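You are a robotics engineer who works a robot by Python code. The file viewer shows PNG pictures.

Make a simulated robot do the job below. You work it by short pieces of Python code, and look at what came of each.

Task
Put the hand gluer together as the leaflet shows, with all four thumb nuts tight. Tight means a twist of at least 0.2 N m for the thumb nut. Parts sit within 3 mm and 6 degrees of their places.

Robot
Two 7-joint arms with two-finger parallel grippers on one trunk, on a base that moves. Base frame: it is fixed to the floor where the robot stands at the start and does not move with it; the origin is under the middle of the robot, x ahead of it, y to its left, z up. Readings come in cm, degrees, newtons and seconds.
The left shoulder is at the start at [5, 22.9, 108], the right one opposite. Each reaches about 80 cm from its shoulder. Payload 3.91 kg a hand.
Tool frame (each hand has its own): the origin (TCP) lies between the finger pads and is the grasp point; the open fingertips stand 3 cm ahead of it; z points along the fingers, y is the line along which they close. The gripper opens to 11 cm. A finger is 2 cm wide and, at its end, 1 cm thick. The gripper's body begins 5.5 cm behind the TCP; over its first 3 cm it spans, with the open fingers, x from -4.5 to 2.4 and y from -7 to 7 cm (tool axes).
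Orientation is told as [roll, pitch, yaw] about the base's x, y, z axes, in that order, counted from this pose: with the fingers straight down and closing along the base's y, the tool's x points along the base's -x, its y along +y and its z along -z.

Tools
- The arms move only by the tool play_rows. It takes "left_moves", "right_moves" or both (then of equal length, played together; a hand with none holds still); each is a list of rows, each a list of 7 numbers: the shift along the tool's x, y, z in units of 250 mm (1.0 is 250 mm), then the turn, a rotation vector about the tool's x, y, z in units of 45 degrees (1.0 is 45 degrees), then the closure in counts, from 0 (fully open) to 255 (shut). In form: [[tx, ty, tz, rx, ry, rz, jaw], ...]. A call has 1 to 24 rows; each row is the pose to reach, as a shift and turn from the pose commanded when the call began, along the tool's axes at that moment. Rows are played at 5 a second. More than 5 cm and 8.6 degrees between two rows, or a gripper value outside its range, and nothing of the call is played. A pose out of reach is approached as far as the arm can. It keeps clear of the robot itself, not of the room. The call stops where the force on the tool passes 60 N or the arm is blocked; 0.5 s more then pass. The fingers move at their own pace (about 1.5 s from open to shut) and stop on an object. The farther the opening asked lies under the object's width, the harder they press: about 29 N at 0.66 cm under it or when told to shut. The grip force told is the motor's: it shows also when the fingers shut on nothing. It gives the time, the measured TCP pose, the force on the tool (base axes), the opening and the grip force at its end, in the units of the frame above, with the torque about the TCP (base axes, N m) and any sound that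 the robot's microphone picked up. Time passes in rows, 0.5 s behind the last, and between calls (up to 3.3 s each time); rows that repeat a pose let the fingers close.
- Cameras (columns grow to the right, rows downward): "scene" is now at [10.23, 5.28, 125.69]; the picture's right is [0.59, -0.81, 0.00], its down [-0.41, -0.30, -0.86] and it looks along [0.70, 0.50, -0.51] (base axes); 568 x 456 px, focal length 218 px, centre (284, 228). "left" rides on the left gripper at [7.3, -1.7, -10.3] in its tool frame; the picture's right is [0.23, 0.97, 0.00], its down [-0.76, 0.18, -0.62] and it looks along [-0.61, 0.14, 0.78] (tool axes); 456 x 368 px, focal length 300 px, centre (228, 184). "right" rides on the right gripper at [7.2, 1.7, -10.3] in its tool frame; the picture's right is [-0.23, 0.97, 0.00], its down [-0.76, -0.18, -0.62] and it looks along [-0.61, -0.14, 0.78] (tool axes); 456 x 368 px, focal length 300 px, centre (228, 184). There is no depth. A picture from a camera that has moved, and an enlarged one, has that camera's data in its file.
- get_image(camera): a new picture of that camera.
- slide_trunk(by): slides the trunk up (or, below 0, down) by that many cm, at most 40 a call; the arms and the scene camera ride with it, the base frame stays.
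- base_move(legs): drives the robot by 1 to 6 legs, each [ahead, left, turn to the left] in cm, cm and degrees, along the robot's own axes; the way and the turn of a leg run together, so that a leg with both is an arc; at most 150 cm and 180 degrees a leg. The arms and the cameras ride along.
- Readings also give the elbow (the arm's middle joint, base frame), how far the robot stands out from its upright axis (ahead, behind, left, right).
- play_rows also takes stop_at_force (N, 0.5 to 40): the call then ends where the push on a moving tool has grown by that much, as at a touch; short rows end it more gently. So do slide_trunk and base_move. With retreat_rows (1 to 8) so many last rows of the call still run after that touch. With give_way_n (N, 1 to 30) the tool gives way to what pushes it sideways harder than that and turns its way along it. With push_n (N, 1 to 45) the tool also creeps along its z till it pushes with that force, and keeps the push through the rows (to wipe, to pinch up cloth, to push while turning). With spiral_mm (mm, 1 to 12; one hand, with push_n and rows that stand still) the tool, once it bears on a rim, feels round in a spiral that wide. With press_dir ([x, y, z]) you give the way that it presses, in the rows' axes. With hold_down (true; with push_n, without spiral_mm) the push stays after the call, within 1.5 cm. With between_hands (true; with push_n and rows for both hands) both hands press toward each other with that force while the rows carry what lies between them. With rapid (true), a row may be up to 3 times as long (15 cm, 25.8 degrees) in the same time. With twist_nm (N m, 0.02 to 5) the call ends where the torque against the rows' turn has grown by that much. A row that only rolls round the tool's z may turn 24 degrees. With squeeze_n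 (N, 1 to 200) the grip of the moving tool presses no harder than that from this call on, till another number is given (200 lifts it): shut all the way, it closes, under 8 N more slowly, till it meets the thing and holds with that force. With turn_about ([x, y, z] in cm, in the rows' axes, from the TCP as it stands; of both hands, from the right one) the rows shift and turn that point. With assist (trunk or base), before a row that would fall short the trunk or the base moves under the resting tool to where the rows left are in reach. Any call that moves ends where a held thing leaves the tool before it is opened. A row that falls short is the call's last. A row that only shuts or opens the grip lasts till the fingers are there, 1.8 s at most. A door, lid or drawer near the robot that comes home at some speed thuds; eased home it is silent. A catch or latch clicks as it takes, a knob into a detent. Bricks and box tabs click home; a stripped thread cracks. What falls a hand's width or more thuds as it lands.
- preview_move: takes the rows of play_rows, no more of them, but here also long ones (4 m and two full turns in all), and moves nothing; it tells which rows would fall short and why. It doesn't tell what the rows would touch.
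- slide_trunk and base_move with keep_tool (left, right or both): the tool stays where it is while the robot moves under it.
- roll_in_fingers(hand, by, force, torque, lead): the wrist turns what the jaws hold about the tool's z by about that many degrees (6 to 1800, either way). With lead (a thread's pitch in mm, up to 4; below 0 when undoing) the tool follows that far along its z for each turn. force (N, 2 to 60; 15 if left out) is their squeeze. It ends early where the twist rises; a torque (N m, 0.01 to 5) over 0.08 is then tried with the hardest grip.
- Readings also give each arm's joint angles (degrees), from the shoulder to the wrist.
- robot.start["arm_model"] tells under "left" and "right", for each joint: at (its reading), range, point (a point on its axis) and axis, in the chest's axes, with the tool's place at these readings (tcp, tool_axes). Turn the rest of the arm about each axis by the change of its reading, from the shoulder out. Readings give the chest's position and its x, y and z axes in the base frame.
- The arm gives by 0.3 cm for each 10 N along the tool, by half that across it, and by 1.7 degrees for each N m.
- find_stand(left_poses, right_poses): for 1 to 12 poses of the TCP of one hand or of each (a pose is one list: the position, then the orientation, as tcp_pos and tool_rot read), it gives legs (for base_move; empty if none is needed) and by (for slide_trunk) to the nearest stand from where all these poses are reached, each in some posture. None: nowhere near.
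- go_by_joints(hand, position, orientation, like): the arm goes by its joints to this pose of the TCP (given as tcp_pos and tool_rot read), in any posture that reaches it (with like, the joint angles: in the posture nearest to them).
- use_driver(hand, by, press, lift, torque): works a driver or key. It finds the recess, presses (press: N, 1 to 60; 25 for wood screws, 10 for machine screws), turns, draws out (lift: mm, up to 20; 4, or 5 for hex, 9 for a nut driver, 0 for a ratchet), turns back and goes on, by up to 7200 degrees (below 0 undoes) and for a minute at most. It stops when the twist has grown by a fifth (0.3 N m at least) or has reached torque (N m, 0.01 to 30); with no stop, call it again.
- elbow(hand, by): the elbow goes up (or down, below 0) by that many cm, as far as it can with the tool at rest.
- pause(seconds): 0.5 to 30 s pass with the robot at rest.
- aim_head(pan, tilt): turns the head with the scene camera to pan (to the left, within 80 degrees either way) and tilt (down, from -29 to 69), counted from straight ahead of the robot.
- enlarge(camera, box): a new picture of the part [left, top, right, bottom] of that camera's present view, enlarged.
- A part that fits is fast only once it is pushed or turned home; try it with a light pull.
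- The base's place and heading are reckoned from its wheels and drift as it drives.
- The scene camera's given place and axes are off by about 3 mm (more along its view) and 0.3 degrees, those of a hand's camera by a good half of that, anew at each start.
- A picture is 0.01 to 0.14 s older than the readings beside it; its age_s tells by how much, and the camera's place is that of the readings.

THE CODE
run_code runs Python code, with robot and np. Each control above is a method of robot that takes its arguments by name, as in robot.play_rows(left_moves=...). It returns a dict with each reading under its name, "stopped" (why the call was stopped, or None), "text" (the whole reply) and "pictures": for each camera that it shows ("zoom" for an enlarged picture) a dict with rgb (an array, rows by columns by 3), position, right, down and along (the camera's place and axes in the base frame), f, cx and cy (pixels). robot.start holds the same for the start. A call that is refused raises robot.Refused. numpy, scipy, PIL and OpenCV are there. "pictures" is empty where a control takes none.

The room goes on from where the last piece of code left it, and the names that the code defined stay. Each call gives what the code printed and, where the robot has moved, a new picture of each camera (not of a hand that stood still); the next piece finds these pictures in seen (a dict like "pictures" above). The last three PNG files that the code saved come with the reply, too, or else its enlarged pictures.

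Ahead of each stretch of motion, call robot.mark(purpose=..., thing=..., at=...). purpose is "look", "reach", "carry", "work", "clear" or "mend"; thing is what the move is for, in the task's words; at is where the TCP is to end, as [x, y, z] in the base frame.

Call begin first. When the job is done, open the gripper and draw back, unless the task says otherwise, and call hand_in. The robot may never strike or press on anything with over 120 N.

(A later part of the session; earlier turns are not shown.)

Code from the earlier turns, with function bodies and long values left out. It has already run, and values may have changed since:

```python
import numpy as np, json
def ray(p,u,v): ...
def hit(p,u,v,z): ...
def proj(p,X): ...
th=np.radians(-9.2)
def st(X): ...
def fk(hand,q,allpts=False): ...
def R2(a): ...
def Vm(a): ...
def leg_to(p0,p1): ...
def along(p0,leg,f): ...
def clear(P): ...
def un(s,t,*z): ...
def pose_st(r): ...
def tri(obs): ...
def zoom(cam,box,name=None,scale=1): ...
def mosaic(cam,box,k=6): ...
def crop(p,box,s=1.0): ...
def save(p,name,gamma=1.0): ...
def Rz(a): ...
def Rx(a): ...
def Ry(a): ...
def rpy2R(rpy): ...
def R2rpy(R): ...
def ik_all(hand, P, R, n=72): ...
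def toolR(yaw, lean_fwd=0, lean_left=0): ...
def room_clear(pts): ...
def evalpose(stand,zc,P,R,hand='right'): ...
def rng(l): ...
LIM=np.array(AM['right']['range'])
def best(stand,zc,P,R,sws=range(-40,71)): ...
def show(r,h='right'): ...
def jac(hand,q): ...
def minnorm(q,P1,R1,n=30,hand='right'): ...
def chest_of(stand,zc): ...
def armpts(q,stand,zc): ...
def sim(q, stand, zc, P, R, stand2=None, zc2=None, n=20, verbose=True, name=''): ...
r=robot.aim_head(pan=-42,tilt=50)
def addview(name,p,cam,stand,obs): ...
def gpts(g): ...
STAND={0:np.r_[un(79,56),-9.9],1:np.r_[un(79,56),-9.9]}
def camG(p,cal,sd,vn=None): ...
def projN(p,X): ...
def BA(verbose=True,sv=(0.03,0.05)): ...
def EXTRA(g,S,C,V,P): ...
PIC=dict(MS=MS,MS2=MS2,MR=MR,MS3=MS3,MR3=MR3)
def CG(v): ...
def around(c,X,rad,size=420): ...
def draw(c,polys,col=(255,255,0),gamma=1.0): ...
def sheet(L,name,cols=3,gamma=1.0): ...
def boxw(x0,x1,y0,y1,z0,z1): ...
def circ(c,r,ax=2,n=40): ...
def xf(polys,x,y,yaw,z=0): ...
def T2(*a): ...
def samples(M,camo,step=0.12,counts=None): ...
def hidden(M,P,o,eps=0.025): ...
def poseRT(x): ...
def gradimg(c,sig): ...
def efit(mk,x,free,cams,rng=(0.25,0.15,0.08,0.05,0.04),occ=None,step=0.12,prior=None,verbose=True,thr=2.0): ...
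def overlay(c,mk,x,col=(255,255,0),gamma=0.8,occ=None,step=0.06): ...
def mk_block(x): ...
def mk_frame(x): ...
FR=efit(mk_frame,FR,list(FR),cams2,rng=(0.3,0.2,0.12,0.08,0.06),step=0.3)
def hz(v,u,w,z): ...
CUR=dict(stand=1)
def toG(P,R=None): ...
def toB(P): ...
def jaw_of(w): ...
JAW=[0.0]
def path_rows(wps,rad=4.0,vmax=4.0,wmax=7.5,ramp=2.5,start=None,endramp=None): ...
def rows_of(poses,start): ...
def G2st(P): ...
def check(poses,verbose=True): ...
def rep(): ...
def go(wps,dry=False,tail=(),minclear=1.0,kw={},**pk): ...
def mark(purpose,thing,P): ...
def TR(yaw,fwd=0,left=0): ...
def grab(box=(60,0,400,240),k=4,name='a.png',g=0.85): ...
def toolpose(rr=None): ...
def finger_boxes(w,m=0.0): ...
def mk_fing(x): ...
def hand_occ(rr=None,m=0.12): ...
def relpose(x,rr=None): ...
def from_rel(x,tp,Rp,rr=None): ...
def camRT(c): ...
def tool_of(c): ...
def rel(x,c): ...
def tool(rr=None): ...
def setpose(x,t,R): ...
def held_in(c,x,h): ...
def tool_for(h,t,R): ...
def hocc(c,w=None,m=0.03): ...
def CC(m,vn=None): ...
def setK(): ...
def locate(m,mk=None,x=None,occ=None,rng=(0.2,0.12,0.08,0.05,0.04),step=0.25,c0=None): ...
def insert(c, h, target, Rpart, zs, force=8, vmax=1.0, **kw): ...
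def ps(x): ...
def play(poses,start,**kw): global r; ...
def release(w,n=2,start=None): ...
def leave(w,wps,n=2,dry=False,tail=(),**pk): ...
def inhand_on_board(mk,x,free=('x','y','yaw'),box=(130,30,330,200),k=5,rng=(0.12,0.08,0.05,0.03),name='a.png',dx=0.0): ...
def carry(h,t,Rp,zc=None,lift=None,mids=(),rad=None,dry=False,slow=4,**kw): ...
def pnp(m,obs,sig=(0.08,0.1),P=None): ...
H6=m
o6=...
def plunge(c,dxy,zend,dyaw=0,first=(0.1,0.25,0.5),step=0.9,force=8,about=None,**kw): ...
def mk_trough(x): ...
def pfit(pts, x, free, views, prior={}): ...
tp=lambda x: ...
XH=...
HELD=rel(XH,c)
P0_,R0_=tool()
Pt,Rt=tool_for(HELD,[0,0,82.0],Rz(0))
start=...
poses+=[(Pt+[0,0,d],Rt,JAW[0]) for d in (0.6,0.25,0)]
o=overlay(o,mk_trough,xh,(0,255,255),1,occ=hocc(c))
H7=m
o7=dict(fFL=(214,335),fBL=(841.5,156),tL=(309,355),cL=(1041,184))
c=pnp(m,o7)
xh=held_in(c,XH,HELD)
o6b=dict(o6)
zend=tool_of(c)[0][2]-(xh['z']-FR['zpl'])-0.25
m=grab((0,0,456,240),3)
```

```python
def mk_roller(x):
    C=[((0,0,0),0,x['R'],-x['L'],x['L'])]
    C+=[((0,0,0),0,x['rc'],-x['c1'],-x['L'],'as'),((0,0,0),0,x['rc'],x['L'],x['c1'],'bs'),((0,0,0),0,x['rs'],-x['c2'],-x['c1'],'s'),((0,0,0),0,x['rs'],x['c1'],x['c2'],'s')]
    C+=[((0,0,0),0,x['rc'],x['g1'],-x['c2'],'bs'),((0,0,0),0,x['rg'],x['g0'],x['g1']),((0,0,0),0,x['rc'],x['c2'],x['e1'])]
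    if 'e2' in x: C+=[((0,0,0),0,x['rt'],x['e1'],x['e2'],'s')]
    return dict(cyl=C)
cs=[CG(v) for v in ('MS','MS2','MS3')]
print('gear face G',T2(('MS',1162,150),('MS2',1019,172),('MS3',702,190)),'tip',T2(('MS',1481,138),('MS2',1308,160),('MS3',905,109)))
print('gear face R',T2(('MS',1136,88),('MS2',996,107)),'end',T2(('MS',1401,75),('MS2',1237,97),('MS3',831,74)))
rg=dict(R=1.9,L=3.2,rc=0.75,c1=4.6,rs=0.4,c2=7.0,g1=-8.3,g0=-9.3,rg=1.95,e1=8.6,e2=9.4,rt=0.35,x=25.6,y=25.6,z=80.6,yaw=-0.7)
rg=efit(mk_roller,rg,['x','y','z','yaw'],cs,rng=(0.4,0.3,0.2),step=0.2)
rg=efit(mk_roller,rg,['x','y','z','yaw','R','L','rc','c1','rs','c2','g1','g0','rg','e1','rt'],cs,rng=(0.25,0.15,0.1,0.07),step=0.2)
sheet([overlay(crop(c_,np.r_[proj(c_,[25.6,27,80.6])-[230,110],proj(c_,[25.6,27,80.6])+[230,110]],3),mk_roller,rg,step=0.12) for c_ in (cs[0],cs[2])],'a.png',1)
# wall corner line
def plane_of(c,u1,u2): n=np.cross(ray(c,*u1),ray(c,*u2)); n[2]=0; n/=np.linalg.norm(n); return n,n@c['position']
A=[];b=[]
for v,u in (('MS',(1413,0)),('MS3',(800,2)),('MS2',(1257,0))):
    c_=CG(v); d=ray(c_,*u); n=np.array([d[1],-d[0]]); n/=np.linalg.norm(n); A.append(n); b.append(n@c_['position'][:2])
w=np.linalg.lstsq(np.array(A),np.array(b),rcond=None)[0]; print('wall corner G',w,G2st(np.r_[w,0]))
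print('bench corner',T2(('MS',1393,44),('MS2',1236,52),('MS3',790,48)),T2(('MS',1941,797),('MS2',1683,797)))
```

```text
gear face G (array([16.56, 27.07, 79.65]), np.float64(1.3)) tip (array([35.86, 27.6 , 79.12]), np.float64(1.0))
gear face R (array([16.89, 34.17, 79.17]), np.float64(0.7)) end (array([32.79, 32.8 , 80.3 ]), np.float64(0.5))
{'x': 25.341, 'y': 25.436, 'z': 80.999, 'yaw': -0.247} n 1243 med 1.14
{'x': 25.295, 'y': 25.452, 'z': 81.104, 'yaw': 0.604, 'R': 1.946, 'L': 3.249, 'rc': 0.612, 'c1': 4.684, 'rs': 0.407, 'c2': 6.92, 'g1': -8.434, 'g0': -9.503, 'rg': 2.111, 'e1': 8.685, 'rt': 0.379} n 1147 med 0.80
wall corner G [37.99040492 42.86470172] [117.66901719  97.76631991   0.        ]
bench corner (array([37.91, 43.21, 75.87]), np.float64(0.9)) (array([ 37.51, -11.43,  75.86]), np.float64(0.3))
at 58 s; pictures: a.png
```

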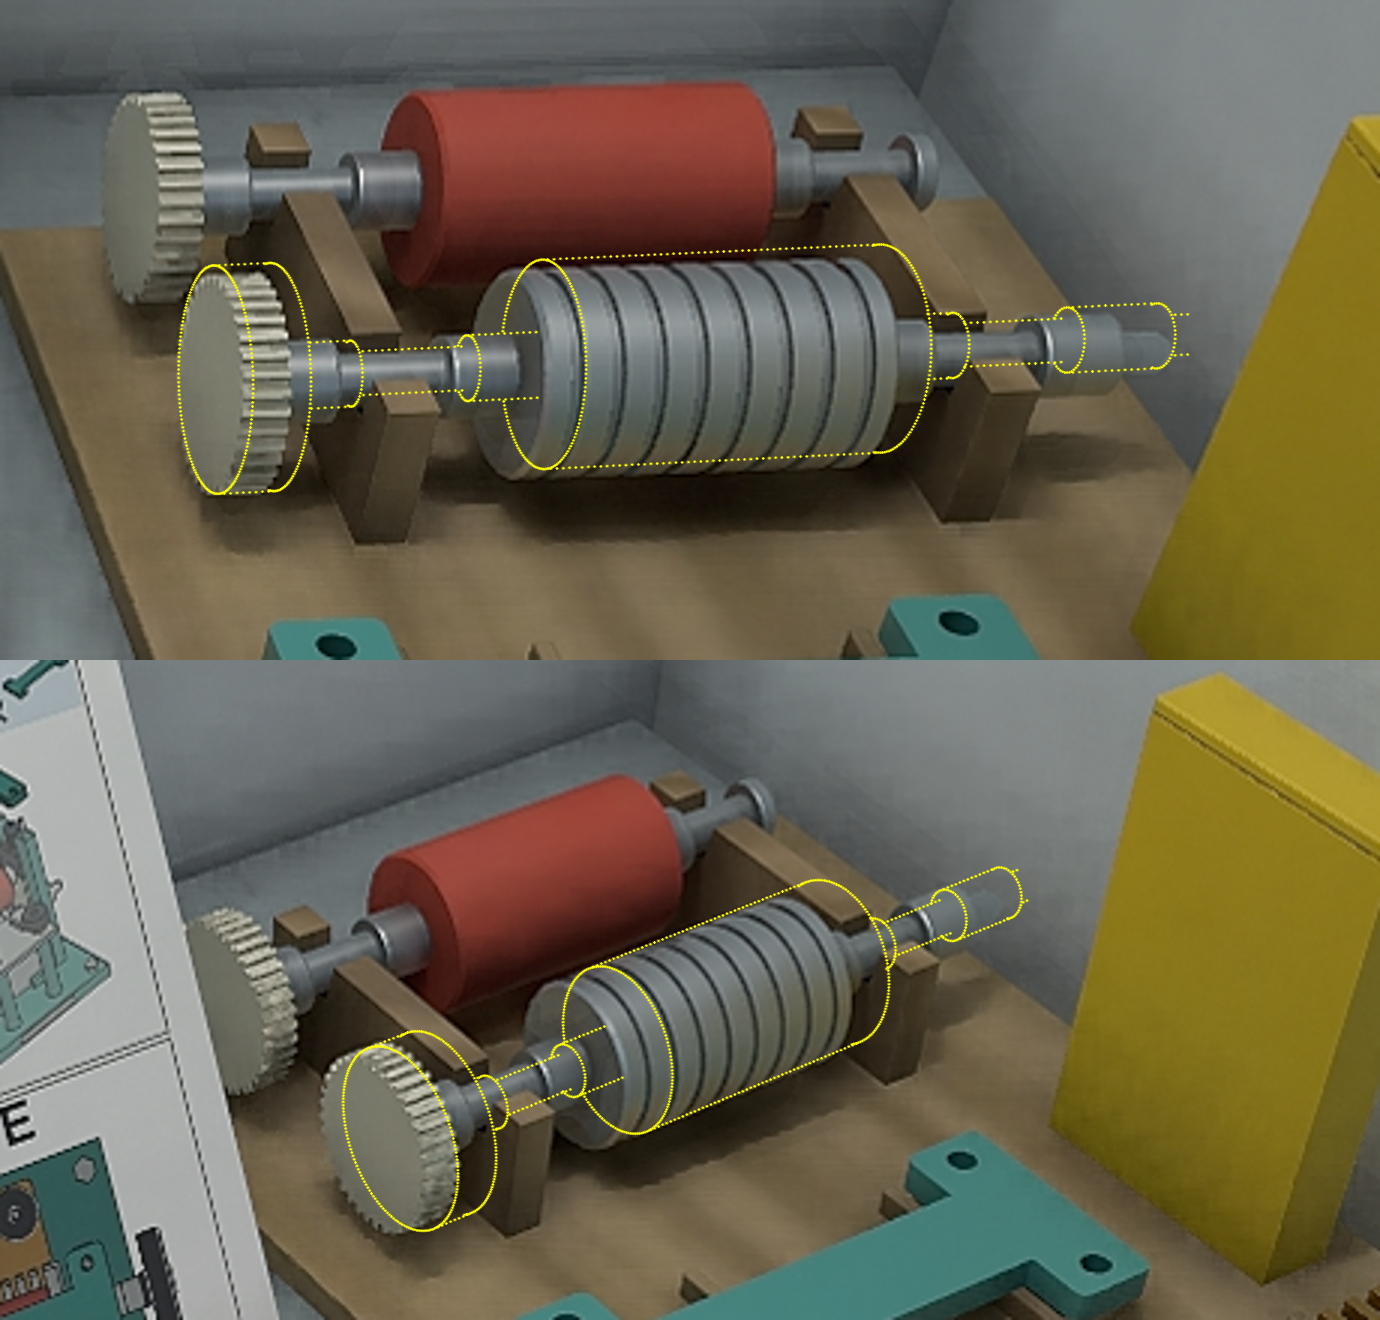

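```python
rg=dict(R=1.95,L=3.2,rc=0.75,c1=4.65,rs=0.4,c2=6.95,g1=-8.3,g0=-9.3,rg=2.1,e1=8.7,e2=9.8,rt=0.4,x=25.85,y=27.15,z=79.5,yaw=-0.3)
rg=efit(mk_roller,rg,['x','y','z','yaw'],cs,rng=(0.25,0.2,0.12),step=0.2)
rg=efit(mk_roller,rg,['x','y','z','yaw','R','L','rc','c1','rs','c2','g1','g0','rg','e1','rt'],cs,rng=(0.2,0.15,0.1,0.07),step=0.2)
rr_=dict(rg,y=rg['y']+6.5,e1=7.3); del rr_['e2']
rr_=efit(mk_roller,rr_,['x','y'],cs,rng=(0.3,0.2,0.12,0.08),step=0.2)
rr_=efit(mk_roller,rr_,['x','y','z','yaw','R','e1'],cs,rng=(0.15,0.1,0.08),step=0.2)
sheet([overlay(overlay(crop(c_,np.r_[proj(c_,[25.6,30,79.6])-[230,100],proj(c_,[25.6,30,79.6])+[230,100]],3),mk_roller,rg,step=0.12),mk_roller,rr_,(0,255,255),1,step=0.12) for c_ in (cs[0],cs[2])],'a.png',1)
```

```text
{'x': 25.617, 'y': 26.821, 'z': 79.828, 'yaw': -0.684} n 1467 med 1.03
{'x': 25.591, 'y': 26.947, 'z': 79.722, 'yaw': -0.663, 'R': 1.994, 'L': 3.329, 'rc': 0.787, 'c1': 4.703, 'rs': 0.488, 'c2': 6.89, 'g1': -8.295, 'g0': -9.173, 'rg': 2.075, 'e1': 8.773, 'rt': 0.368} n 1577 med 0.48
{'x': 25.648, 'y': 33.334} n 1477 med 0.54
{'x': 25.649, 'y': 33.331, 'z': 79.725, 'yaw': -0.719, 'R': 1.983, 'e1': 7.288} n 1483 med 0.56
at 58 s; pictures: a.png
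```

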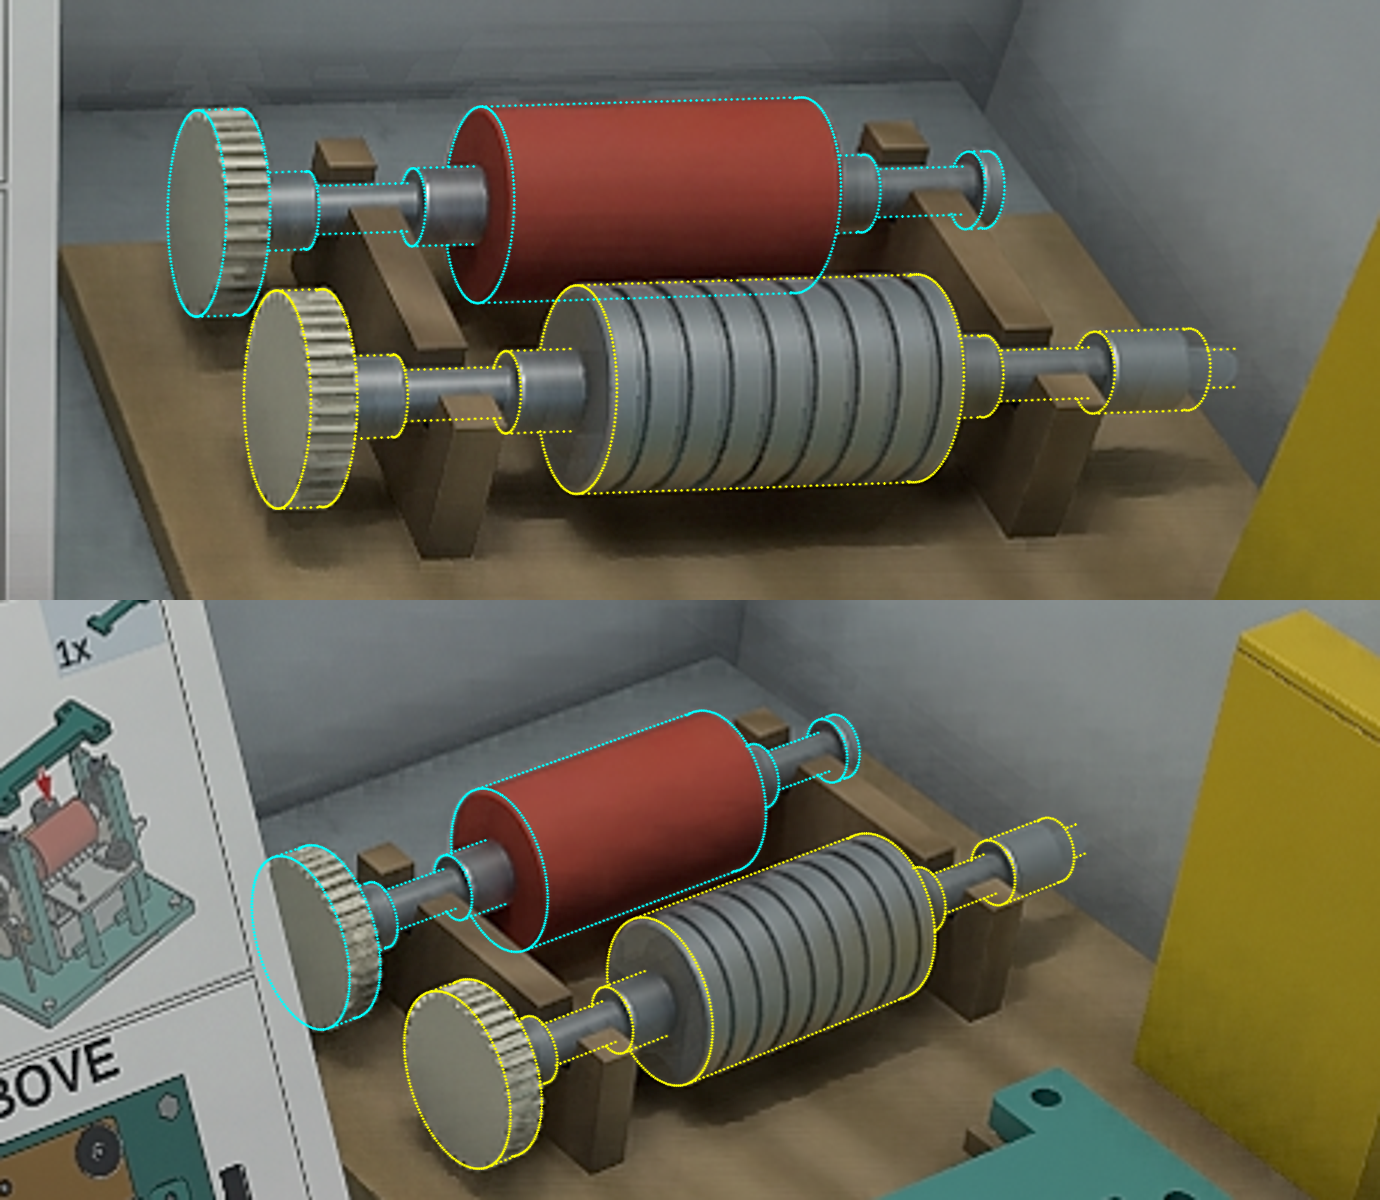

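```python
def Gpose2st(P,R): return G2st(P),Rz(STAND[CUR['stand']][2]-np.degrees(th))@R
def simG(q,stand,zc,P,R,name='',**k):
    Ps,Rs=Gpose2st(np.array(P,float),R); return sim(q,stand,zc,Ps,Rs,name=name,**k)
def ride(P,R,sa,sb):
    # pose (G) that a hand has at stand sa if it has (P,R) at stand sb
    Ps,Rs=Gpose2st(np.array(P,float),R); Q=Rz(sa[2]-sb[2]); Pa=Q@(Ps-[sb[0],sb[1],0])+[sa[0],sa[1],0]
    return toG(un(*Pa)),Q@R
def sweep(q,sa,sb,zc):
    leg=leg_to(sa,sb); return min(room_clear(armpts(q,along(sa,leg,f),zc)[0]) for f in np.linspace(0,1,12))
zc=120.2; La=pose_st(r); q0=r['right_joint angles']
for Rs_,lean in (([56,15.5,112],20),([60,15.5,110],15),([64,15.5,110],12)):
    print('R',Rs_,lean)
    Rg=TR(-0.7,lean); Pg=np.array([rg['x'],rg['y'],rg['z']])-Rg[:,2]*2.45
    Ph=Pg+[0,-3,14.5]; Pa,Ra=ride(Ph,Rg,La,Rs_); print(Pa.round(1),R2rpy(Ra).round(0))
    q=simG(q0,La,zc,[-0.9,0,96],TR(0),'up'); q=simG(q,La,zc,Pa,Ra,'out'); print('sweep',sweep(q,La,Rs_,zc))
    q=simG(q,Rs_,zc,Pg,Rg,'grasp'); q1=simG(q,Rs_,zc,Ph,Rg,'lift')
for L2 in ([42,15.3,98],[43,15.5,105],[44,15.5,110]):
    print('L2',L2)
    q=simG(q1,L2,zc,[0,0,96],TR(0),'mid'); q=simG(q,L2,zc,[0,0,84],TR(0),'low'); q=simG(q,L2,zc,[0,0,96],TR(0),'mid')
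    Rg=TR(-90,20); q=simG(q,L2,zc,np.array([30.8,8.0,77.5])-3*Rg[:,2]+[0,0,8],Rg,'combhi'); q=simG(q,L2,zc,np.array([30.8,8.0,77.5])-3*Rg[:,2],Rg,'comb')
    q=simG(q,L2,zc,[12,6,96],TR(0),'combmid'); q=simG(q,L2,zc,[0,7,86],TR(90,-20),'combplace')
    q=simG(q,L2,zc,[20,8,80.5],TR(90),'table'); q=simG(q,L2,zc,[0,-5.8,86],TR(90),'tableplace');q=simG(q,L2,zc,[5.8,0,94],TR(90),'frameR')
```

```text
R [56, 15.5, 112] 20
[25.9  8.7 96.5] [ 20.   0. -15.]
up         q [ 54.  86. -62. 116. -96.  83. -52.] elbow [ 94.  31. 119.] clear 3.7 limit margin 28 step 1
out        q [ 53.  90. -64.  69. -87.  59. -87.] elbow [ 95.  29. 120.] clear 3.1 limit margin 30 step 4
sweep -1.6074778518489072
grasp      q [  45.   70.  -68.   42.  -80.   46. -100.] elbow [ 98.  48. 112.] clear 1.5 limit margin 40 step 2
lift       q [ 53.  90. -64.  69. -87.  59. -87.] elbow [103.  42. 120.] clear 1.3 limit margin 43 step 2
R [60, 15.5, 110] 15
[20.2 11.7 96.6] [ 15.   0. -13.]
up         q [ 54.  86. -62. 116. -96.  83. -52.] elbow [ 94.  31. 119.] clear 3.7 limit margin 28 step 1
out        q [ 56.  82. -60.  70. -95.  70. -80.] elbow [ 94.  33. 118.] clear 3.4 limit margin 30 step 3
sweep -1.2189566108396424
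grasp      q [ 49.  64. -63.  44. -93.  55. -92.] elbow [101.  49. 111.] clear 1.1 limit margin 42 step 2
lift       q [ 56.  82. -60.  70. -95.  70. -80.] elbow [107.  44. 118.] clear 0.9 limit margin 44 step 2
R [64, 15.5, 110] 12
[16.3 12.6 96.6] [ 12.   0. -13.]
up         q [ 54.  86. -62. 116. -96.  83. -52.] elbow [ 94.  31. 119.] clear 3.7 limit margin 28 step 1
out        q [ 58.  79. -59.  73. -98.  76. -75.] elbow [ 93.  34. 117.] clear 3.6 limit margin 30 step 3
sweep -0.8964020988684487
grasp      q [ 50.  62. -63.  48. -98.  59. -85.] elbow [104.  49. 111.] clear 0.2 limit margin 40 step 2
lift       q [ 58.  79. -59.  73. -98.  76. -75.] elbow [110.  45. 117.] clear 0.1 limit margin 39 step 2
L2 [42, 15.3, 98]
mid        q [ 53.  89. -63. 116. -95.  82. -54.] elbow [ 94.  30. 119.] clear 3.6 limit margin 28 step 3
low        q [  43.   81.  -71.  107. -106.   66.  -53.] elbow [ 93.  33. 116.] clear 3.6 limit margin 29 step 1
mid        q [ 53.  89. -63. 116. -95.  82. -54.] elbow [ 94.  30. 119.] clear 3.6 limit margin 28 step 1
combhi     q [ 47.  83. -72.  47. -64.  52. -36.] elbow [ 94.  32. 117.] clear 2.7 limit margin 30 step 6
comb       q [ 41.  70. -71.  30. -55.  48. -48.] elbow [ 91.  36. 111.] clear 2.9 limit margin 28 step 1
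combmid    q [ 59.  86. -66.  87. -92.  83. -79.] elbow [ 94.  32. 119.] clear 3.5 limit margin 32 step 6
combplace  q [  58.   61.  -73.   75.  -94.   94. -158.] elbow [ 88.  42. 112.] clear 4.1 limit margin 14 step 4
table      q [  47.   69.  -70.   50.  -88.   65. -193.] elbow [ 91.  37. 112.] clear 7.5 limit margin -21 step 2
tableplace q [  41.   91.  -74.  120. -107.   62. -138.] elbow [ 95.  29. 120.] clear 3.4 limit margin -17 step 6
frameR     q [  50.   93.  -65.  109.  -93.   75. -155.] elbow [ 95.  28. 121.] clear 3.3 limit margin 17 step 1
L2 [43, 15.5, 105]
mid        q [ 50. 102. -66. 121. -91.  73. -52.] elbow [ 94.  31. 124.] clear 3.6 limit margin 23 step 3
low        q [  41.   91.  -77.  112. -104.   57.  -49.] elbow [ 94.  35. 120.] clear 3.6 limit margin 23 step 1
mid        q [ 50. 102. -66. 121. -91.  73. -52.] elbow [ 94.  31. 124.] clear 3.6 limit margin 23 step 1
combhi     q [ 52.  94. -92.  54. -47.  44. -41.] elbow [ 94.  34. 120.] clear 2.9 limit margin 25 step 5
comb       q [ 43.  82. -98.  40. -25.  39. -55.] elbow [ 92.  38. 115.] clear 2.9 limit margin 38 step 1
combmid    q [ 60.  98. -74.  93. -87.  76. -79.] elbow [ 94.  32. 122.] clear 3.5 limit margin 39 step 5
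combplace  q [  58.   73.  -79.   83.  -88.   88. -155.] elbow [ 89.  43. 115.] clear 3.7 limit margin 17 step 4
table      q [  45.   81.  -81.   59.  -76.   57. -191.] elbow [ 92.  39. 116.] clear 6.9 limit margin -19 step 3
tableplace q [  43.  101.  -83.  125. -108.   53. -134.] elbow [ 94.  32. 123.] clear 3.7 limit margin -16 step 5
frameR     q [  50.  106.  -72.  114.  -89.   67. -154.] elbow [ 94.  30. 125.] clear 3.6 limit margin 18 step 1
L2 [44, 15.5, 110]
mid        q [ 49. 110. -70. 125. -90.  67. -52.] elbow [ 94.  32. 126.] clear 4.0 limit margin 19 step 3
low        q [  41.   98.  -82.  116. -104.   52.  -46.] elbow [ 93.  37. 122.] clear 4.0 limit margin 20 step 1
mid        q [ 49. 110. -70. 125. -90.  67. -52.] elbow [ 94.  32. 126.] clear 4.0 limit margin 19 step 1
combhi     q [  61.  101. -106.   58.  -42.   41.  -43.] elbow [ 94.  35. 122.] clear 2.9 limit margin 22 step 5
comb       q [  57.   87. -126.   45.   -4.   35.  -65.] elbow [ 92.  41. 117.] clear 2.9 limit margin 21 step 3
combmid    q [ 64. 106. -81.  97. -85.  73. -78.] elbow [ 94.  33. 124.] clear 3.5 limit margin 23 step 10
combplace  q [  60.   80.  -86.   88.  -84.   83. -154.] elbow [ 90.  44. 117.] clear 3.6 limit margin 18 step 4
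table      q [  49.   88.  -94.   64.  -68.   50. -191.] elbow [ 92.  41. 118.] clear 7.2 limit margin -19 step 3
tableplace q [  47.  107.  -91.  128. -109.   49. -131.] elbow [ 94.  33. 125.] clear 3.9 limit margin -16 step 5
frameR     q [  53.  113.  -79.  117.  -88.   63. -154.] elbow [ 94.  31. 127.] clear 3.8 limit margin 17 step 1
at 58 s; pictures: none, as the robot has not moved
```

```python
def boxd(P,b): return np.linalg.norm(np.maximum(0,np.maximum(np.array(b[0::2])-P,P-np.array(b[1::2]))))
def room_clear(pts):
    c=99
    for P,rad in pts:
        s,t,z=P
        d=min(117.3-s if t>34.1 else 99, np.hypot(max(104.9-s,0),max(t-34.1,0,29.6-t)), np.hypot(max(107-s,0),max(t-30,0)), 98-t)-rad
        if z<103: d=min(d,boxd(P,(71,87,52,60,0,93.5))-rad+0.5)
        c=min(c,d)
    return c
def armpts(q,stand,zc):
    Rc,o=chest_of(stand,zc); tcp,A,pts=fk('right',q,True); S,E,W=[Rc@pts[i]+o for i in (1,3,5)]
    return [(S+(E-S)*f,6+f*f) for f in np.linspace(0,1,8)]+[(E+(W-E)*f,5.5) for f in np.linspace(0.2,1,6)],E
def swing(q,dz,stand,zc):
    q=np.array(q,float); P,R=fk('right',q); z0=fk('right',q,True)[2][3][2]
    for i in range(200):
        J,_,_=jac('right',q); n=np.linalg.svd(J)[2][-1]; z=fk('right',q,True)[2][3][2]
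        if (z-z0-dz)*np.sign(dz)>=0: break
        d=fk('right',q+n,True)[2][3][2]-z
        if abs(d)<0.01: break
        q=minnorm(q+n*np.sign(d*dz)*2,P,R,1)[-1]
    pts,E=armpts(q,stand,zc); print('swing      q',q.round(0),'elbow',E.round(0),'clear %.1f'%room_clear(pts)); return q
for Rs_,lean,dz in (([56,15.5,112],20,-12),([58,15.5,108],20,-16),([62,15.5,106],15,-16)):
    print('R',Rs_,lean)
    Rg=TR(-0.7,lean); Pg=np.array([rg['x'],rg['y'],rg['z']])-Rg[:,2]*2.45
    Ph=Pg+[0,-2,14.5]; Pa,Ra=ride(Ph,Rg,La,Rs_); print(Pa.round(1),R2rpy(Ra).round(0))
    q=simG(q0,La,zc,[-0.9,0,96],TR(0),'up'); q=simG(q,La,zc,Pa,Ra,'out'); q=swing(q,dz,La,zc); print('sweep',sweep(q,La,Rs_,zc))
    q=simG(q,Rs_,zc,Pg,Rg,'grasp'); q1=simG(q,Rs_,zc,Ph,Rg,'lift')
    L2=[42,15.3,98]
    q=simG(q1,L2,zc,[0,0,96],TR(0),'mid'); q=simG(q,L2,zc,[0,0,84],TR(0),'low'); q=simG(q,L2,zc,[0,0,96],TR(0),'mid')
    Rg=TR(-90,20); q=simG(q,L2,zc,np.array([30.8,8.0,77.5])-3*Rg[:,2]+[0,0,8],Rg,'combhi'); q=simG(q,L2,zc,np.array([30.8,8.0,77.5])-3*Rg[:,2],Rg,'comb')
    q=simG(q,L2,zc,[12,6,96],TR(0),'combmid'); q=simG(q,L2,zc,[0,7,86],TR(90,-20),'combplace')
    q=simG(q,L2,zc,[5.8,0,94],TR(90),'frameR'); q=simG(q,L2,zc,[-27,1,81],TR(90),'nutD'); q=simG(q,L2,zc,[-17,-5,83],TR(90),'white1'); q=simG(q,L2,zc,[5.8,0,97],TR(90),'frameR')
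```

```text
R [56, 15.5, 112] 20
[26.1  9.6 96.5] [ 20.   0. -15.]
up         q [ 54.  86. -62. 116. -96.  83. -52.] elbow [ 94.  31. 119.] clear 3.0 limit margin 28 step 1
out        q [ 54.  87. -63.  66. -88.  61. -88.] elbow [ 94.  30. 119.] clear 3.2 limit margin 30 step 4
swing      q [  16.   61.   19.   66. -129.   87.  -97.] elbow [ 91.  32. 107.] clear 6.8
sweep 3.5244173137275876
grasp      q [  24.   51.   10.   42. -135.   67. -108.] elbow [ 94.  47. 103.] clear 5.1 limit margin 29 step 2
lift       q [  16.   61.   19.   66. -129.   87.  -97.] elbow [ 99.  44. 107.] clear 5.0 limit margin 28 step 2
mid        q [   5.   51.   12.  116. -122.  120.  -66.] elbow [ 88.  30. 101.] clear 7.2 limit margin -5 step 4
low        q [  -4.   45.    6.  107. -134.  102.  -73.] elbow [86. 27. 98.] clear 3.8 limit margin -4 step 1
mid        q [   5.   51.   12.  116. -122.  120.  -66.] elbow [ 87.  30. 101.] clear 4.3 limit margin -5 step 1
combhi     q [  21.   53.   33.   47. -140.   83.  -43.] elbow [ 88.  35. 104.] clear 2.2 limit margin -3 step 6
comb       q [  26.   51.   30.   30. -142.   69.  -51.] elbow [ 87.  37. 104.] clear 2.2 limit margin 22 step 1
combmid    q [  15.   56.   11.   87. -127.  113.  -90.] elbow [ 89.  33. 105.] clear 2.8 limit margin 2 step 6
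combplace  q [  32.   47.  -25.   75. -123.  114. -165.] elbow [ 84.  40. 103.] clear 9.1 limit margin 1 step 4
frameR     q [ -12.   67.   17.  109. -111.  100. -160.] elbow [ 92.  27. 108.] clear 5.6 limit margin 2 step 4
nutD       q [  23.   25.  -40.  103. -146.  104. -128.] elbow [74. 38. 94.] clear 3.3 limit margin 10 step 4
white1     q [   7.   43.  -29.  122. -138.  102. -129.] elbow [84. 31. 97.] clear 4.3 limit margin 11 step 1
frameR     q [ -13.   71.   19.  110. -106.  102. -158.] elbow [ 93.  27. 110.] clear 4.9 limit margin 13 step 3
R [58, 15.5, 108] 20
[20.5 14.1 96.5] [ 20.   0. -11.]
up         q [ 54.  86. -62. 116. -96.  83. -52.] elbow [ 94.  31. 119.] clear 3.0 limit margin 28 step 1
out        q [ 56.  80. -60.  68. -96.  65. -83.] elbow [ 93.  34. 117.] clear 3.5 limit margin 30 step 3
swing      q [  38.   36.   34.   68. -168.  100. -114.] elbow [ 81.  42. 102.] clear 6.8
sweep 3.530367615971466
grasp      q [  36.   34.   34.   44. -169.   74. -118.] elbow [ 90.  48. 101.] clear 2.3 limit margin -5 step 2
lift       q [  38.   36.   34.   68. -168.  100. -114.] elbow [ 91.  49. 102.] clear 2.3 limit margin -5 step 2
mid        q [  19.   18.   27.  116. -170.  140. -105.] elbow [73. 36. 93.] clear 6.1 limit margin -25 step 3
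low        q [   7.   12.   28.  107. -172.  118. -106.] elbow [70. 30. 90.] clear 2.2 limit margin -24 step 1
mid        q [  19.   18.   27.  116. -170.  140. -105.] elbow [73. 36. 93.] clear 2.5 limit margin -25 step 1
combhi     q [  41.   40.   63.   47. -184.   89.  -61.] elbow [ 83.  42. 104.] clear 2.2 limit margin -24 step 6
comb       q [  38.   43.   66.   30. -182.   73.  -63.] elbow [ 84.  40. 104.] clear 2.2 limit margin -20 step 1
combmid    q [  29.   30.   32.   87. -172.  128. -119.] elbow [78. 40. 98.] clear 2.8 limit margin -18 step 6
combplace  q [  28.   31.    1.   75. -152.  125. -179.] elbow [78. 40. 98.] clear 1.6 limit margin -13 step 3
frameR     q [   7.   36.   26.  109. -144.  127. -182.] elbow [82. 31. 96.] clear 1.9 limit margin -12 step 2
nutD       q [  12.    4.  -17.  103. -172.  113. -152.] elbow [65. 32. 90.] clear 3.9 limit margin -12 step 2
white1     q [  -3.   15.   -5.  122. -164.  117. -157.] elbow [71. 25. 90.] clear 6.4 limit margin -7 step 1
frameR     q [  10.   39.   26.  110. -141.  132. -180.] elbow [83. 32. 97.] clear 5.6 limit margin -17 step 2
R [62, 15.5, 106] 15
[14.5 16.8 96.6] [15.  0. -9.]
up         q [ 54.  86. -62. 116. -96.  83. -52.] elbow [ 94.  31. 119.] clear 3.0 limit margin 28 step 1
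out        q [  61.   72.  -58.   67. -102.   75.  -79.] elbow [ 91.  37. 116.] clear 3.7 limit margin 30 step 3
swing      q [  43.   32.   27.   67. -172.  104. -110.] elbow [ 78.  44. 102.] clear 5.4
sweep 3.664771537172239
grasp      q [  41.   29.   27.   44. -172.   78. -112.] elbow [ 93.  49. 101.] clear 3.6 limit margin -8 step 2
lift       q [  43.   32.   27.   67. -172.  104. -110.] elbow [ 94.  50. 102.] clear 3.6 limit margin -8 step 2
mid        q [  19.   18.   28.  116. -171.  140. -106.] elbow [73. 36. 93.] clear 4.6 limit margin -25 step 3
low        q [   7.   11.   28.  107. -172.  118. -107.] elbow [70. 30. 90.] clear 2.2 limit margin -24 step 1
mid        q [  19.   18.   28.  116. -171.  140. -106.] elbow [73. 36. 93.] clear 2.5 limit margin -25 step 1
combhi     q [  41.   40.   64.   47. -184.   89.  -62.] elbow [ 83.  42. 104.] clear 2.2 limit margin -24 step 6
comb       q [  39.   43.   66.   30. -183.   73.  -63.] elbow [ 84.  40. 104.] clear 2.2 limit margin -20 step 1
combmid    q [  30.   30.   33.   87. -173.  128. -119.] elbow [78. 40. 98.] clear 2.8 limit margin -19 step 6
combplace  q [  28.   31.    1.   75. -153.  125. -180.] elbow [78. 40. 98.] clear 1.6 limit margin -14 step 3
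frameR     q [   7.   36.   26.  109. -144.  127. -182.] elbow [82. 31. 96.] clear 1.8 limit margin -12 step 2
nutD       q [  12.    4.  -17.  103. -172.  113. -152.] elbow [64. 32. 90.] clear 3.9 limit margin -12 step 2
white1     q [  -3.   14.   -5.  122. -164.  117. -158.] elbow [71. 25. 90.] clear 6.4 limit margin -8 step 1
frameR     q [  10.   38.   26.  110. -141.  132. -180.] elbow [83. 32. 97.] clear 5.6 limit margin -17 step 2
at 58 s; pictures: none, as the robot has not moved
```

```python
for Rs_,lean,dz,M in (([53,15.5,120],22,0,[44,15.5,114]),([54,15.5,122],20,0,[44,15.5,116]),([52,15.5,118],25,0,[43,15.5,113]),([56,15.5,112],20,-8,[45,15.5,110]),([54,15.5,116],22,-7,[44,15.5,112])):
    print('R',Rs_,lean)
    Rg=TR(-0.7,lean); Pg=np.array([rg['x'],rg['y'],rg['z']])-Rg[:,2]*2.45
    Ph=Pg+[0,-1,13.5]; Pa,Ra=ride(Ph,Rg,La,Rs_); print(Pa.round(1),R2rpy(Ra).round(0))
    q=simG(q0,La,zc,[-0.9,0,96],TR(0),'up',verbose=False); q=simG(q,La,zc,Pa,Ra,'out')
    if dz: q=swing(q,dz,La,zc)
    print('sweep',sweep(q,La,M,zc),sweep(q,M,Rs_,zc),'single',sweep(q,La,Rs_,zc))
    q=simG(q,Rs_,zc,Pg,Rg,'grasp'); q1=simG(q,Rs_,zc,Ph,Rg,'lift')
    q=simG(q1,L2,zc,[0,0,97],TR(0),'mid'); q=simG(q,L2,zc,[5.8,0,97],TR(90),'frameR');q=simG(q,L2,zc,[-27,1,81],TR(90),'nutD')
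```

```text
R [53, 15.5, 120] 22
[35.8  0.3 95.5] [ 22.   0. -23.]
out        q [  54.   98.  -79.   61.  -69.   50. -100.] elbow [ 95.  25. 122.] clear -1.9 limit margin 29 step 5
sweep -1.9251897087511662 5.830732971288841 single -1.9251897087511662
grasp      q [  43.   81.  -89.   40.  -44.   37. -118.] elbow [ 94.  51. 115.] clear 6.2 limit margin 38 step 2
lift       q [  55.   98.  -79.   61.  -69.   50. -100.] elbow [ 98.  45. 122.] clear 6.0 limit margin 40 step 2
mid        q [ 54.  89. -61. 116. -94.  83. -54.] elbow [ 94.  30. 120.] clear -1.2 limit margin 28 step 5
frameR     q [  53.   95.  -63.  110.  -91.   80. -155.] elbow [ 95.  28. 121.] clear 3.3 limit margin 17 step 5
nutD       q [  48.   39.  -75.  103. -123.   85. -110.] elbow [ 79.  45. 104.] clear 3.3 limit margin 20 step 3
R [54, 15.5, 122] 20
[36.3 -1.8 95.5] [ 20.   0. -25.]
out        q [ 55. 100. -81.  62. -68.  51. -99.] elbow [ 95.  24. 123.] clear -3.1 limit margin 29 step 5
sweep -3.131236352580951 6.3108842597122745 single -3.131236352580951
grasp      q [  45.   83.  -94.   42.  -42.   37. -116.] elbow [ 94.  52. 116.] clear 6.7 limit margin 40 step 2
lift       q [ 55. 100. -81.  62. -69.  51. -99.] elbow [ 98.  46. 123.] clear 6.4 limit margin 42 step 2
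mid        q [ 53.  89. -61. 116. -94.  83. -54.] elbow [ 94.  30. 120.] clear -2.2 limit margin 28 step 5
frameR     q [  52.   95.  -62.  110.  -91.   80. -155.] elbow [ 95.  28. 121.] clear 3.3 limit margin 17 step 5
nutD       q [  48.   39.  -75.  103. -123.   85. -110.] elbow [ 79.  45. 104.] clear 3.3 limit margin 20 step 3
R [52, 15.5, 118] 25
[35.2  2.3 95.4] [ 25.   0. -21.]
out        q [  54.   97.  -78.   61.  -69.   47. -101.] elbow [ 95.  26. 122.] clear -1.4 limit margin 29 step 5
sweep -1.3985755958096675 5.320403973942554 single -1.3985755958096675
grasp      q [  43.   79.  -86.   39.  -44.   35. -120.] elbow [ 94.  50. 114.] clear 5.6 limit margin 37 step 2
lift       q [  54.   97.  -78.   61.  -69.   47. -101.] elbow [ 98.  44. 122.] clear 5.3 limit margin 39 step 2
mid        q [ 54.  89. -61. 116. -94.  83. -54.] elbow [ 94.  30. 120.] clear -0.7 limit margin 28 step 5
frameR     q [  53.   95.  -63.  110.  -91.   80. -155.] elbow [ 95.  28. 121.] clear 3.3 limit margin 17 step 5
nutD       q [  49.   39.  -75.  103. -123.   85. -110.] elbow [ 79.  45. 104.] clear 3.3 limit margin 20 step 3
R [56, 15.5, 112] 20
[26.4 10.6 95.5] [ 20.   0. -15.]
out        q [ 54.  85. -63.  62. -89.  61. -89.] elbow [ 94.  31. 118.] clear 3.2 limit margin 30 step 4
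swing      q [  16.   69.    4.   62. -117.   78.  -94.] elbow [ 92.  32. 110.] clear 5.5
sweep 5.497763418617154 4.129888861028249 single 2.0403996542198097
grasp      q [  24.   56.   -3.   42. -123.   63. -104.] elbow [ 96.  47. 105.] clear 4.2 limit margin 37 step 2
lift       q [  16.   69.    4.   62. -117.   78.  -94.] elbow [100.  44. 110.] clear 4.1 limit margin 37 step 2
mid        q [   1.   69.    4.  116. -107.  104.  -57.] elbow [ 92.  30. 109.] clear 5.1 limit margin 11 step 4
frameR     q [ -17.   74.   21.  110. -103.   98. -157.] elbow [ 94.  27. 112.] clear 4.4 limit margin 12 step 5
nutD       q [  27.   28.  -45.  103. -141.  101. -124.] elbow [75. 39. 96.] clear 3.4 limit margin 12 step 9
R [54, 15.5, 116] 22
[31.8  5.5 95.5] [ 22.   0. -19.]
out        q [ 52.  93. -70.  62. -78.  53. -95.] elbow [ 95.  28. 120.] clear 0.6 limit margin 30 step 5
swing      q [ 166.  104. -157.   62. -104.   69.  -95.] elbow [ 94.  27. 113.] clear 0.8
sweep 0.8024313884647318 3.8040509416656683 single 0.43667302301418065
grasp      q [ 192.  117. -181.   42. -110.   57. -107.] elbow [ 95.  47. 107.] clear 3.9 limit margin -34 step 2
lift       q [ 166.  104. -157.   62. -103.   69.  -95.] elbow [100.  43. 113.] clear 3.8 limit margin -34 step 2
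mid        q [ 155.   87. -165.  116.  -92.   80.  -54.] elbow [ 94.  30. 121.] clear 1.5 limit margin -18 step 6
frameR     q [ 154.  101. -154.  110.  -99.   93. -156.] elbow [ 94.  27. 115.] clear 3.4 limit margin -18 step 5
nutD       q [  97.   24. -141.  103.  -94.   42.  -94.] elbow [ 72.  53. 122.] clear 3.4 limit margin -21 step 9
at 58 s; pictures: none, as the robot has not moved
```

```python
def simbase(q,sa,sb,zc,n=16,name='base',verbose=True):
    Rc,o=chest_of(sa,zc); p0,A0=fk('right',q); p0=Rc@p0+o; A0=Rc@A0; leg=leg_to(sa,sb); cm=99;mg=99;dm=0
    for f in np.linspace(0,1,n+1)[1:]:
        sd=along(sa,leg,f); Rc,o=chest_of(sd,zc); Pc=Rc.T@(p0-o); Rcc=Rc.T@A0; dm=max(dm,np.linalg.norm(Pc-19*Rcc[:,2]-[5,-22.9,0]))
        q=minnorm(q,Pc,Rcc,2)[-1]; pts,E=armpts(q,sd,zc); cm=min(cm,room_clear(pts)); mg=min(mg,np.minimum(q-LIM[:,0],LIM[:,1]-q).min())
    if verbose: print(f'{name:10s} q',q.round(0),'elbow',E.round(0),'clear %.1f margin %.0f reach %.1f'%(cm,mg,dm))
    return q
for Rs_,lean,W in (([53,15.5,120],22,[21,19,96]),([54,15.5,118],22,[22,20,96]),([55,15.5,116],20,[22,21,96])):
    print('R',Rs_,lean)
    Rg=TR(-0.7,lean); Pg=np.array([rg['x'],rg['y'],rg['z']])-Rg[:,2]*2.45
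    q=simG(q0,La,zc,[-0.9,0,96],TR(0),'up',verbose=False); q=simG(q,La,zc,W,Rg,'out'); q=simbase(q,La,Rs_,zc)
    q=simG(q,Rs_,zc,Pg+[0,-2,6],Rg,'pre');q=simG(q,Rs_,zc,Pg,Rg,'grasp'); q=simG(q,Rs_,zc,Pg+[0,-1,6],Rg,'lift'); q=simG(q,Rs_,zc,W,Rg,'W')
    q=simbase(q,Rs_,L2,zc); q=simG(q,L2,zc,[0,0,97],TR(0),'mid')
```

```text
R [53, 15.5, 120] 22
out        q [  62.   68.  -57.   48.  -96.   67. -104.] elbow [ 90.  39. 115.] clear 3.7 limit margin 30 step 6
base       q [ 43. 112. -77.  87. -72.  39. -85.] elbow [ 99.  41. 128.] clear 1.4 margin 35 reach 56.6
pre        q [  46.   94.  -85.   58.  -57.   38. -106.] elbow [ 97.  47. 120.] clear 1.9 limit margin 36 step 2
grasp      q [  42.   81.  -87.   40.  -45.   37. -117.] elbow [ 94.  51. 115.] clear 7.0 limit margin 38 step 1
lift       q [  47.   91.  -85.   54.  -57.   39. -107.] elbow [ 97.  48. 120.] clear 7.0 limit margin 39 step 1
W          q [ 45. 112. -78.  87. -73.  40. -85.] elbow [ 99.  40. 127.] clear 1.5 limit margin 35 step 2
base       q [  61.   70.  -58.   50.  -95.   66. -104.] elbow [ 91.  39. 115.] clear 1.3 margin 37 reach 57.0
mid        q [ 55.  89. -62. 116. -94.  83. -54.] elbow [ 94.  30. 120.] clear 3.6 limit margin 28 step 6
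R [54, 15.5, 118] 22
out        q [  65.   64.  -57.   40.  -97.   68. -109.] elbow [ 89.  40. 115.] clear 3.7 limit margin 31 step 7
base       q [ 42. 107. -72.  84. -75.  42. -84.] elbow [101.  41. 126.] clear 0.8 margin 40 reach 58.0
pre        q [  42.   92.  -78.   60.  -65.   39. -100.] elbow [ 99.  46. 120.] clear 1.2 limit margin 40 step 2
grasp      q [  40.   79.  -78.   43.  -57.   38. -110.] elbow [ 96.  49. 114.] clear 6.7 limit margin 41 step 1
lift       q [  44.   89.  -77.   57.  -65.   41. -101.] elbow [ 98.  47. 119.] clear 7.0 limit margin 42 step 1
W          q [ 44. 107. -73.  84. -76.  43. -83.] elbow [101.  41. 126.] clear 0.8 limit margin 40 step 2
base       q [  64.   66.  -57.   42.  -97.   67. -109.] elbow [ 89.  40. 115.] clear 0.7 margin 40 reach 58.4
mid        q [ 54.  89. -62. 116. -94.  83. -54.] elbow [ 94.  30. 120.] clear 3.6 limit margin 28 step 7
R [55, 15.5, 116] 20
out        q [  70.   59.  -57.   30. -101.   70. -113.] elbow [ 87.  43. 115.] clear 3.7 limit margin 28 step 10
base       q [ 44. 101. -66.  81. -81.  50. -81.] elbow [102.  41. 124.] clear 0.8 margin 34 reach 59.3
pre        q [ 41.  88. -70.  60. -74.  45. -95.] elbow [100.  46. 118.] clear 1.0 limit margin 46 step 1
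grasp      q [  40.   75.  -70.   42.  -70.   43. -105.] elbow [ 97.  49. 113.] clear 5.9 limit margin 40 step 1
lift       q [ 43.  86. -70.  56. -74.  46. -97.] elbow [100.  47. 118.] clear 6.6 limit margin 41 step 1
W          q [ 45. 101. -67.  81. -81.  50. -81.] elbow [102.  41. 124.] clear 0.8 limit margin 46 step 2
base       q [  68.   61.  -57.   33. -100.   70. -113.] elbow [ 88.  43. 115.] clear 0.7 margin 31 reach 59.7
mid        q [ 54.  89. -61. 116. -94.  83. -54.] elbow [ 94.  30. 120.] clear 3.6 limit margin 28 step 9
at 58 s; pictures: none, as the robot has not moved
```

```python
for Rs_,lean,lh in (([57,15.5,106],20,14),([56,15.5,108],22,14),([55,15.5,110],22,14),([58,15.5,108],18,10)):
    print('R',Rs_,lean)
    Rg=TR(-0.7,lean); Pg=np.array([rg['x'],rg['y'],rg['z']])-Rg[:,2]*2.45
    Rh=TR(-0.7,lh); Ph=Pg+[0,0,13.3]; Pa,Ra=ride(Ph,Rh,La,Rs_); print(Pa.round(1),R2rpy(Ra).round(0))
    q=simG(q0,La,zc,[-0.9,0,96],TR(0),'up',verbose=False); q=simG(q,La,zc,Pa,Ra,'out')
    print('single',sweep(q,La,Rs_,zc))
    q=simG(q,Rs_,zc,Pg,Rg,'grasp'); q1=simG(q,Rs_,zc,Ph,Rh,'lift')
```

```text
R [57, 15.5, 106] 20
[19.8 17.9 95.3] [14.  0. -9.]
out        q [  64.   66.  -58.   48. -102.   75.  -93.] elbow [ 90.  40. 115.] clear 3.7 limit margin 31 step 6
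single 5.792012151311932
grasp      q [ 49.  59. -58.  39. -96.  52. -99.] elbow [ 99.  47. 110.] clear 5.6 limit margin 37 step 1
lift       q [  64.   66.  -58.   48. -102.   75.  -93.] elbow [101.  47. 115.] clear 5.6 limit margin 38 step 1
R [56, 15.5, 108] 22
[22.8 15.7 95.3] [ 14.   0. -11.]
out        q [ 62.  70. -58.  48. -99.  74. -94.] elbow [ 91.  38. 115.] clear 3.6 limit margin 31 step 6
single 5.5095516536028075
grasp      q [ 45.  64. -58.  41. -91.  48. -99.] elbow [ 98.  47. 110.] clear 6.0 limit margin 39 step 1
lift       q [ 62.  70. -58.  48. -99.  74. -94.] elbow [100.  47. 115.] clear 6.0 limit margin 40 step 1
R [55, 15.5, 110] 22
[25.7 13.4 95.3] [ 14.   0. -13.]
out        q [ 60.  73. -59.  47. -96.  73. -96.] elbow [ 92.  37. 116.] clear 3.5 limit margin 30 step 6
single 5.024878276362951
grasp      q [  43.   67.  -59.   40.  -86.   47. -102.] elbow [ 97.  47. 111.] clear 7.0 limit margin 38 step 1
lift       q [ 60.  73. -59.  47. -96.  73. -96.] elbow [ 99.  47. 116.] clear 7.0 limit margin 39 step 1
R [58, 15.5, 108] 18
[20.8 16.2 95.4] [ 10.   0. -11.]
out        q [  65.   66.  -59.   47. -102.   79.  -93.] elbow [ 90.  40. 115.] clear 3.7 limit margin 31 step 6
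single 6.492834356789432
grasp      q [ 47.  62. -58.  41. -95.  53. -96.] elbow [ 99.  48. 110.] clear 6.2 limit margin 38 step 1
lift       q [  65.   66.  -59.   47. -102.   79.  -93.] elbow [101.  48. 115.] clear 6.2 limit margin 36 step 1
at 58 s; pictures: none, as the robot has not moved
```

```python
Rs_=[57,15.4,106]; La=pose_st(r)
Rg=TR(-0.7,20); Pg=np.array([rg['x'],rg['y'],rg['z']])-Rg[:,2]*2.45
Rh=TR(-0.7,14); Ph=Pg+[0,0,13.3]; Pa,Ra=ride(Ph,Rh,La,Rs_)
P0_,R0_=tool()
mark('clear','glue trough',P0_+[0,0,13])
pre,start=release(6.9,1); play(pre,start)
mark('reach','grooved roller',Pg)
go([(P0_+[0,0,9],R0_),(P0_+[0,1,14],R0_),(Pa,Ra,jaw_of(5.2))],rad=[1,3.5,1])
MS4=mosaic('scene',[270,190,355,275]); cS=CC(MS4)
x=efit(mk_trough,dict(XH,x=0,y=0,z=FR['zpl'],rx=0,ry=0,yaw=0),['x','y','z','yaw'],[cS],rng=(0.15,0.1,0.06),step=0.2)
o=overlay(cS,mk_trough,dict(XH,x=0,y=0,z=FR['zpl'],rx=0,ry=0,yaw=0),step=0.3)
save(crop(o,[0,0,510,510],2),'a.png')
```

```text
t 58.2 G [-9.300e-01  4.000e-02  8.211e+01] rpy [ 0.3  0.  -0.3] F [0.1, -0.1, 0.9] M [0.0, -0.03, -0.02] w 6.87 gf 0.0 | stop: None
   q [42.0, 77.2, -72.0, 104.6, -108.2, 64.7, -50.9] elbow [ 92.8  33.1 114.3] chest z 120.25
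 ! right joints allow a turn about the tool's z of: [220.0, -120.0]
plan: rows 12 clear 3.4 margin 30 reach 57.5 q [  64.   65.  -58.   47. -102.   75.  -93.] elbow [ 90.  40. 115.]
t 61.2 G [19.33 18.13 95.08] rpy [14.   0.2 -8.6] F [0.1, 0.0, 0.6] M [0.01, -0.02, 0.0] w 5.23 gf 0.1 | stop: None
   q [62.5, 64.7, -55.7, 47.5, -103.6, 75.1, -93.2] elbow [ 89.4  40.  114.4] chest z 120.24
 ! right joints allow a turn about the tool's z of: [260.0, -80.0]
{'x': 0.067, 'y': 0.099, 'z': 76.988, 'yaw': -0.055} n 313 med 0.26
at 61 s; pictures: scene, right, a.png
```

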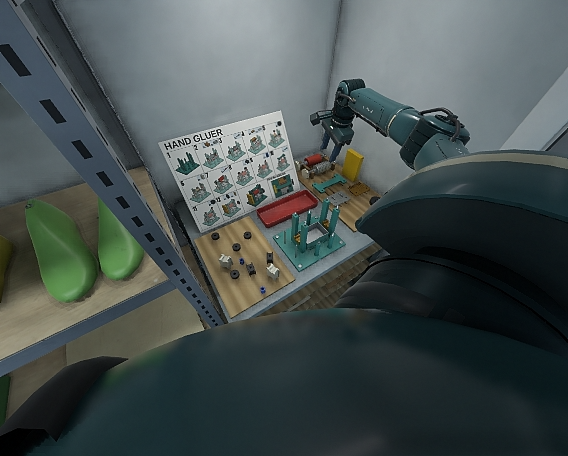

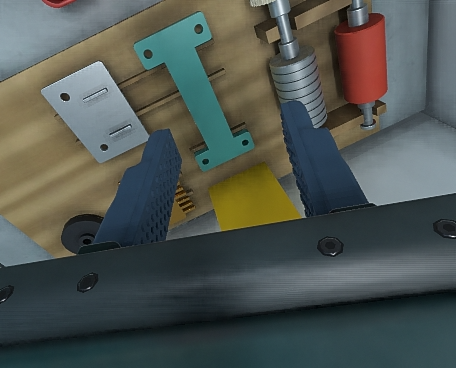

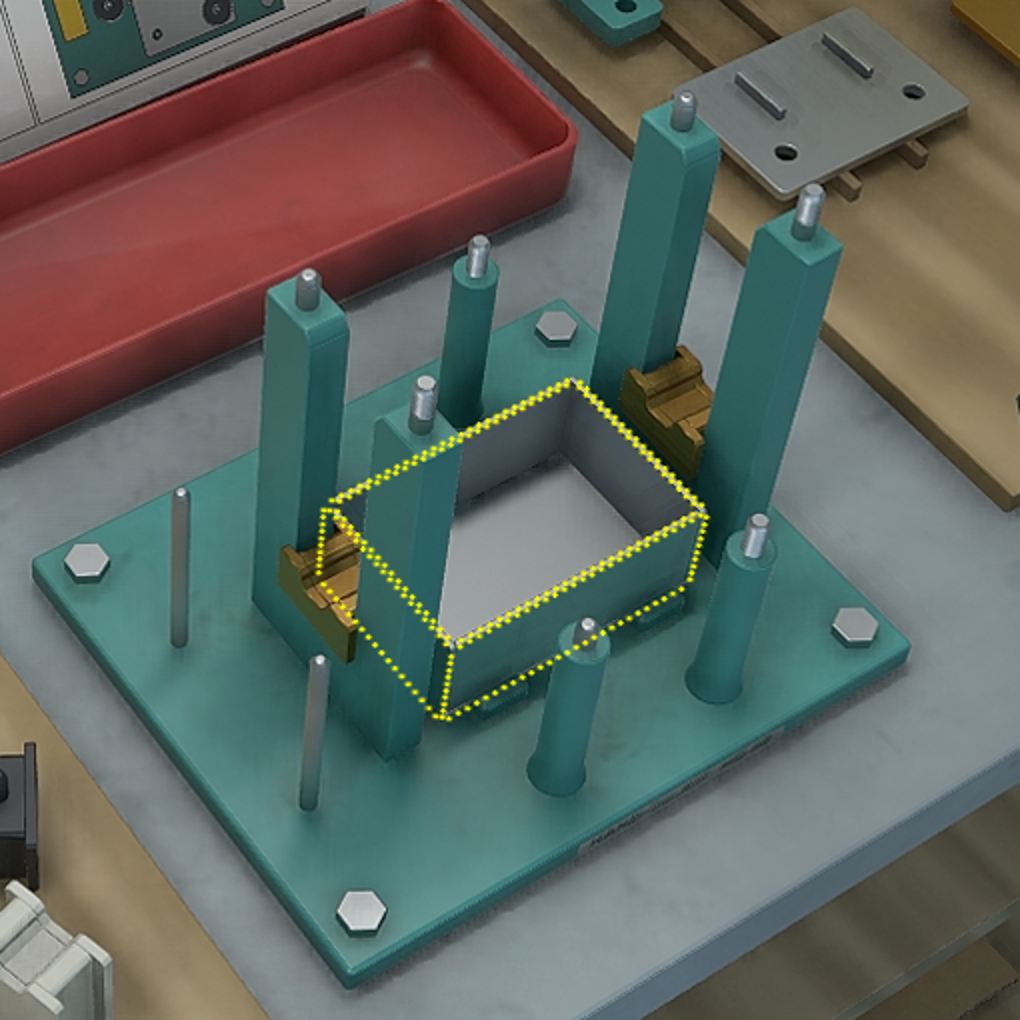

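```python
print(tool()[0])
H8=grab((20,0,420,250),4)
```

```text
[19.33013814 18.13344504 95.08167283]
at 61 s; pictures: a.png
```

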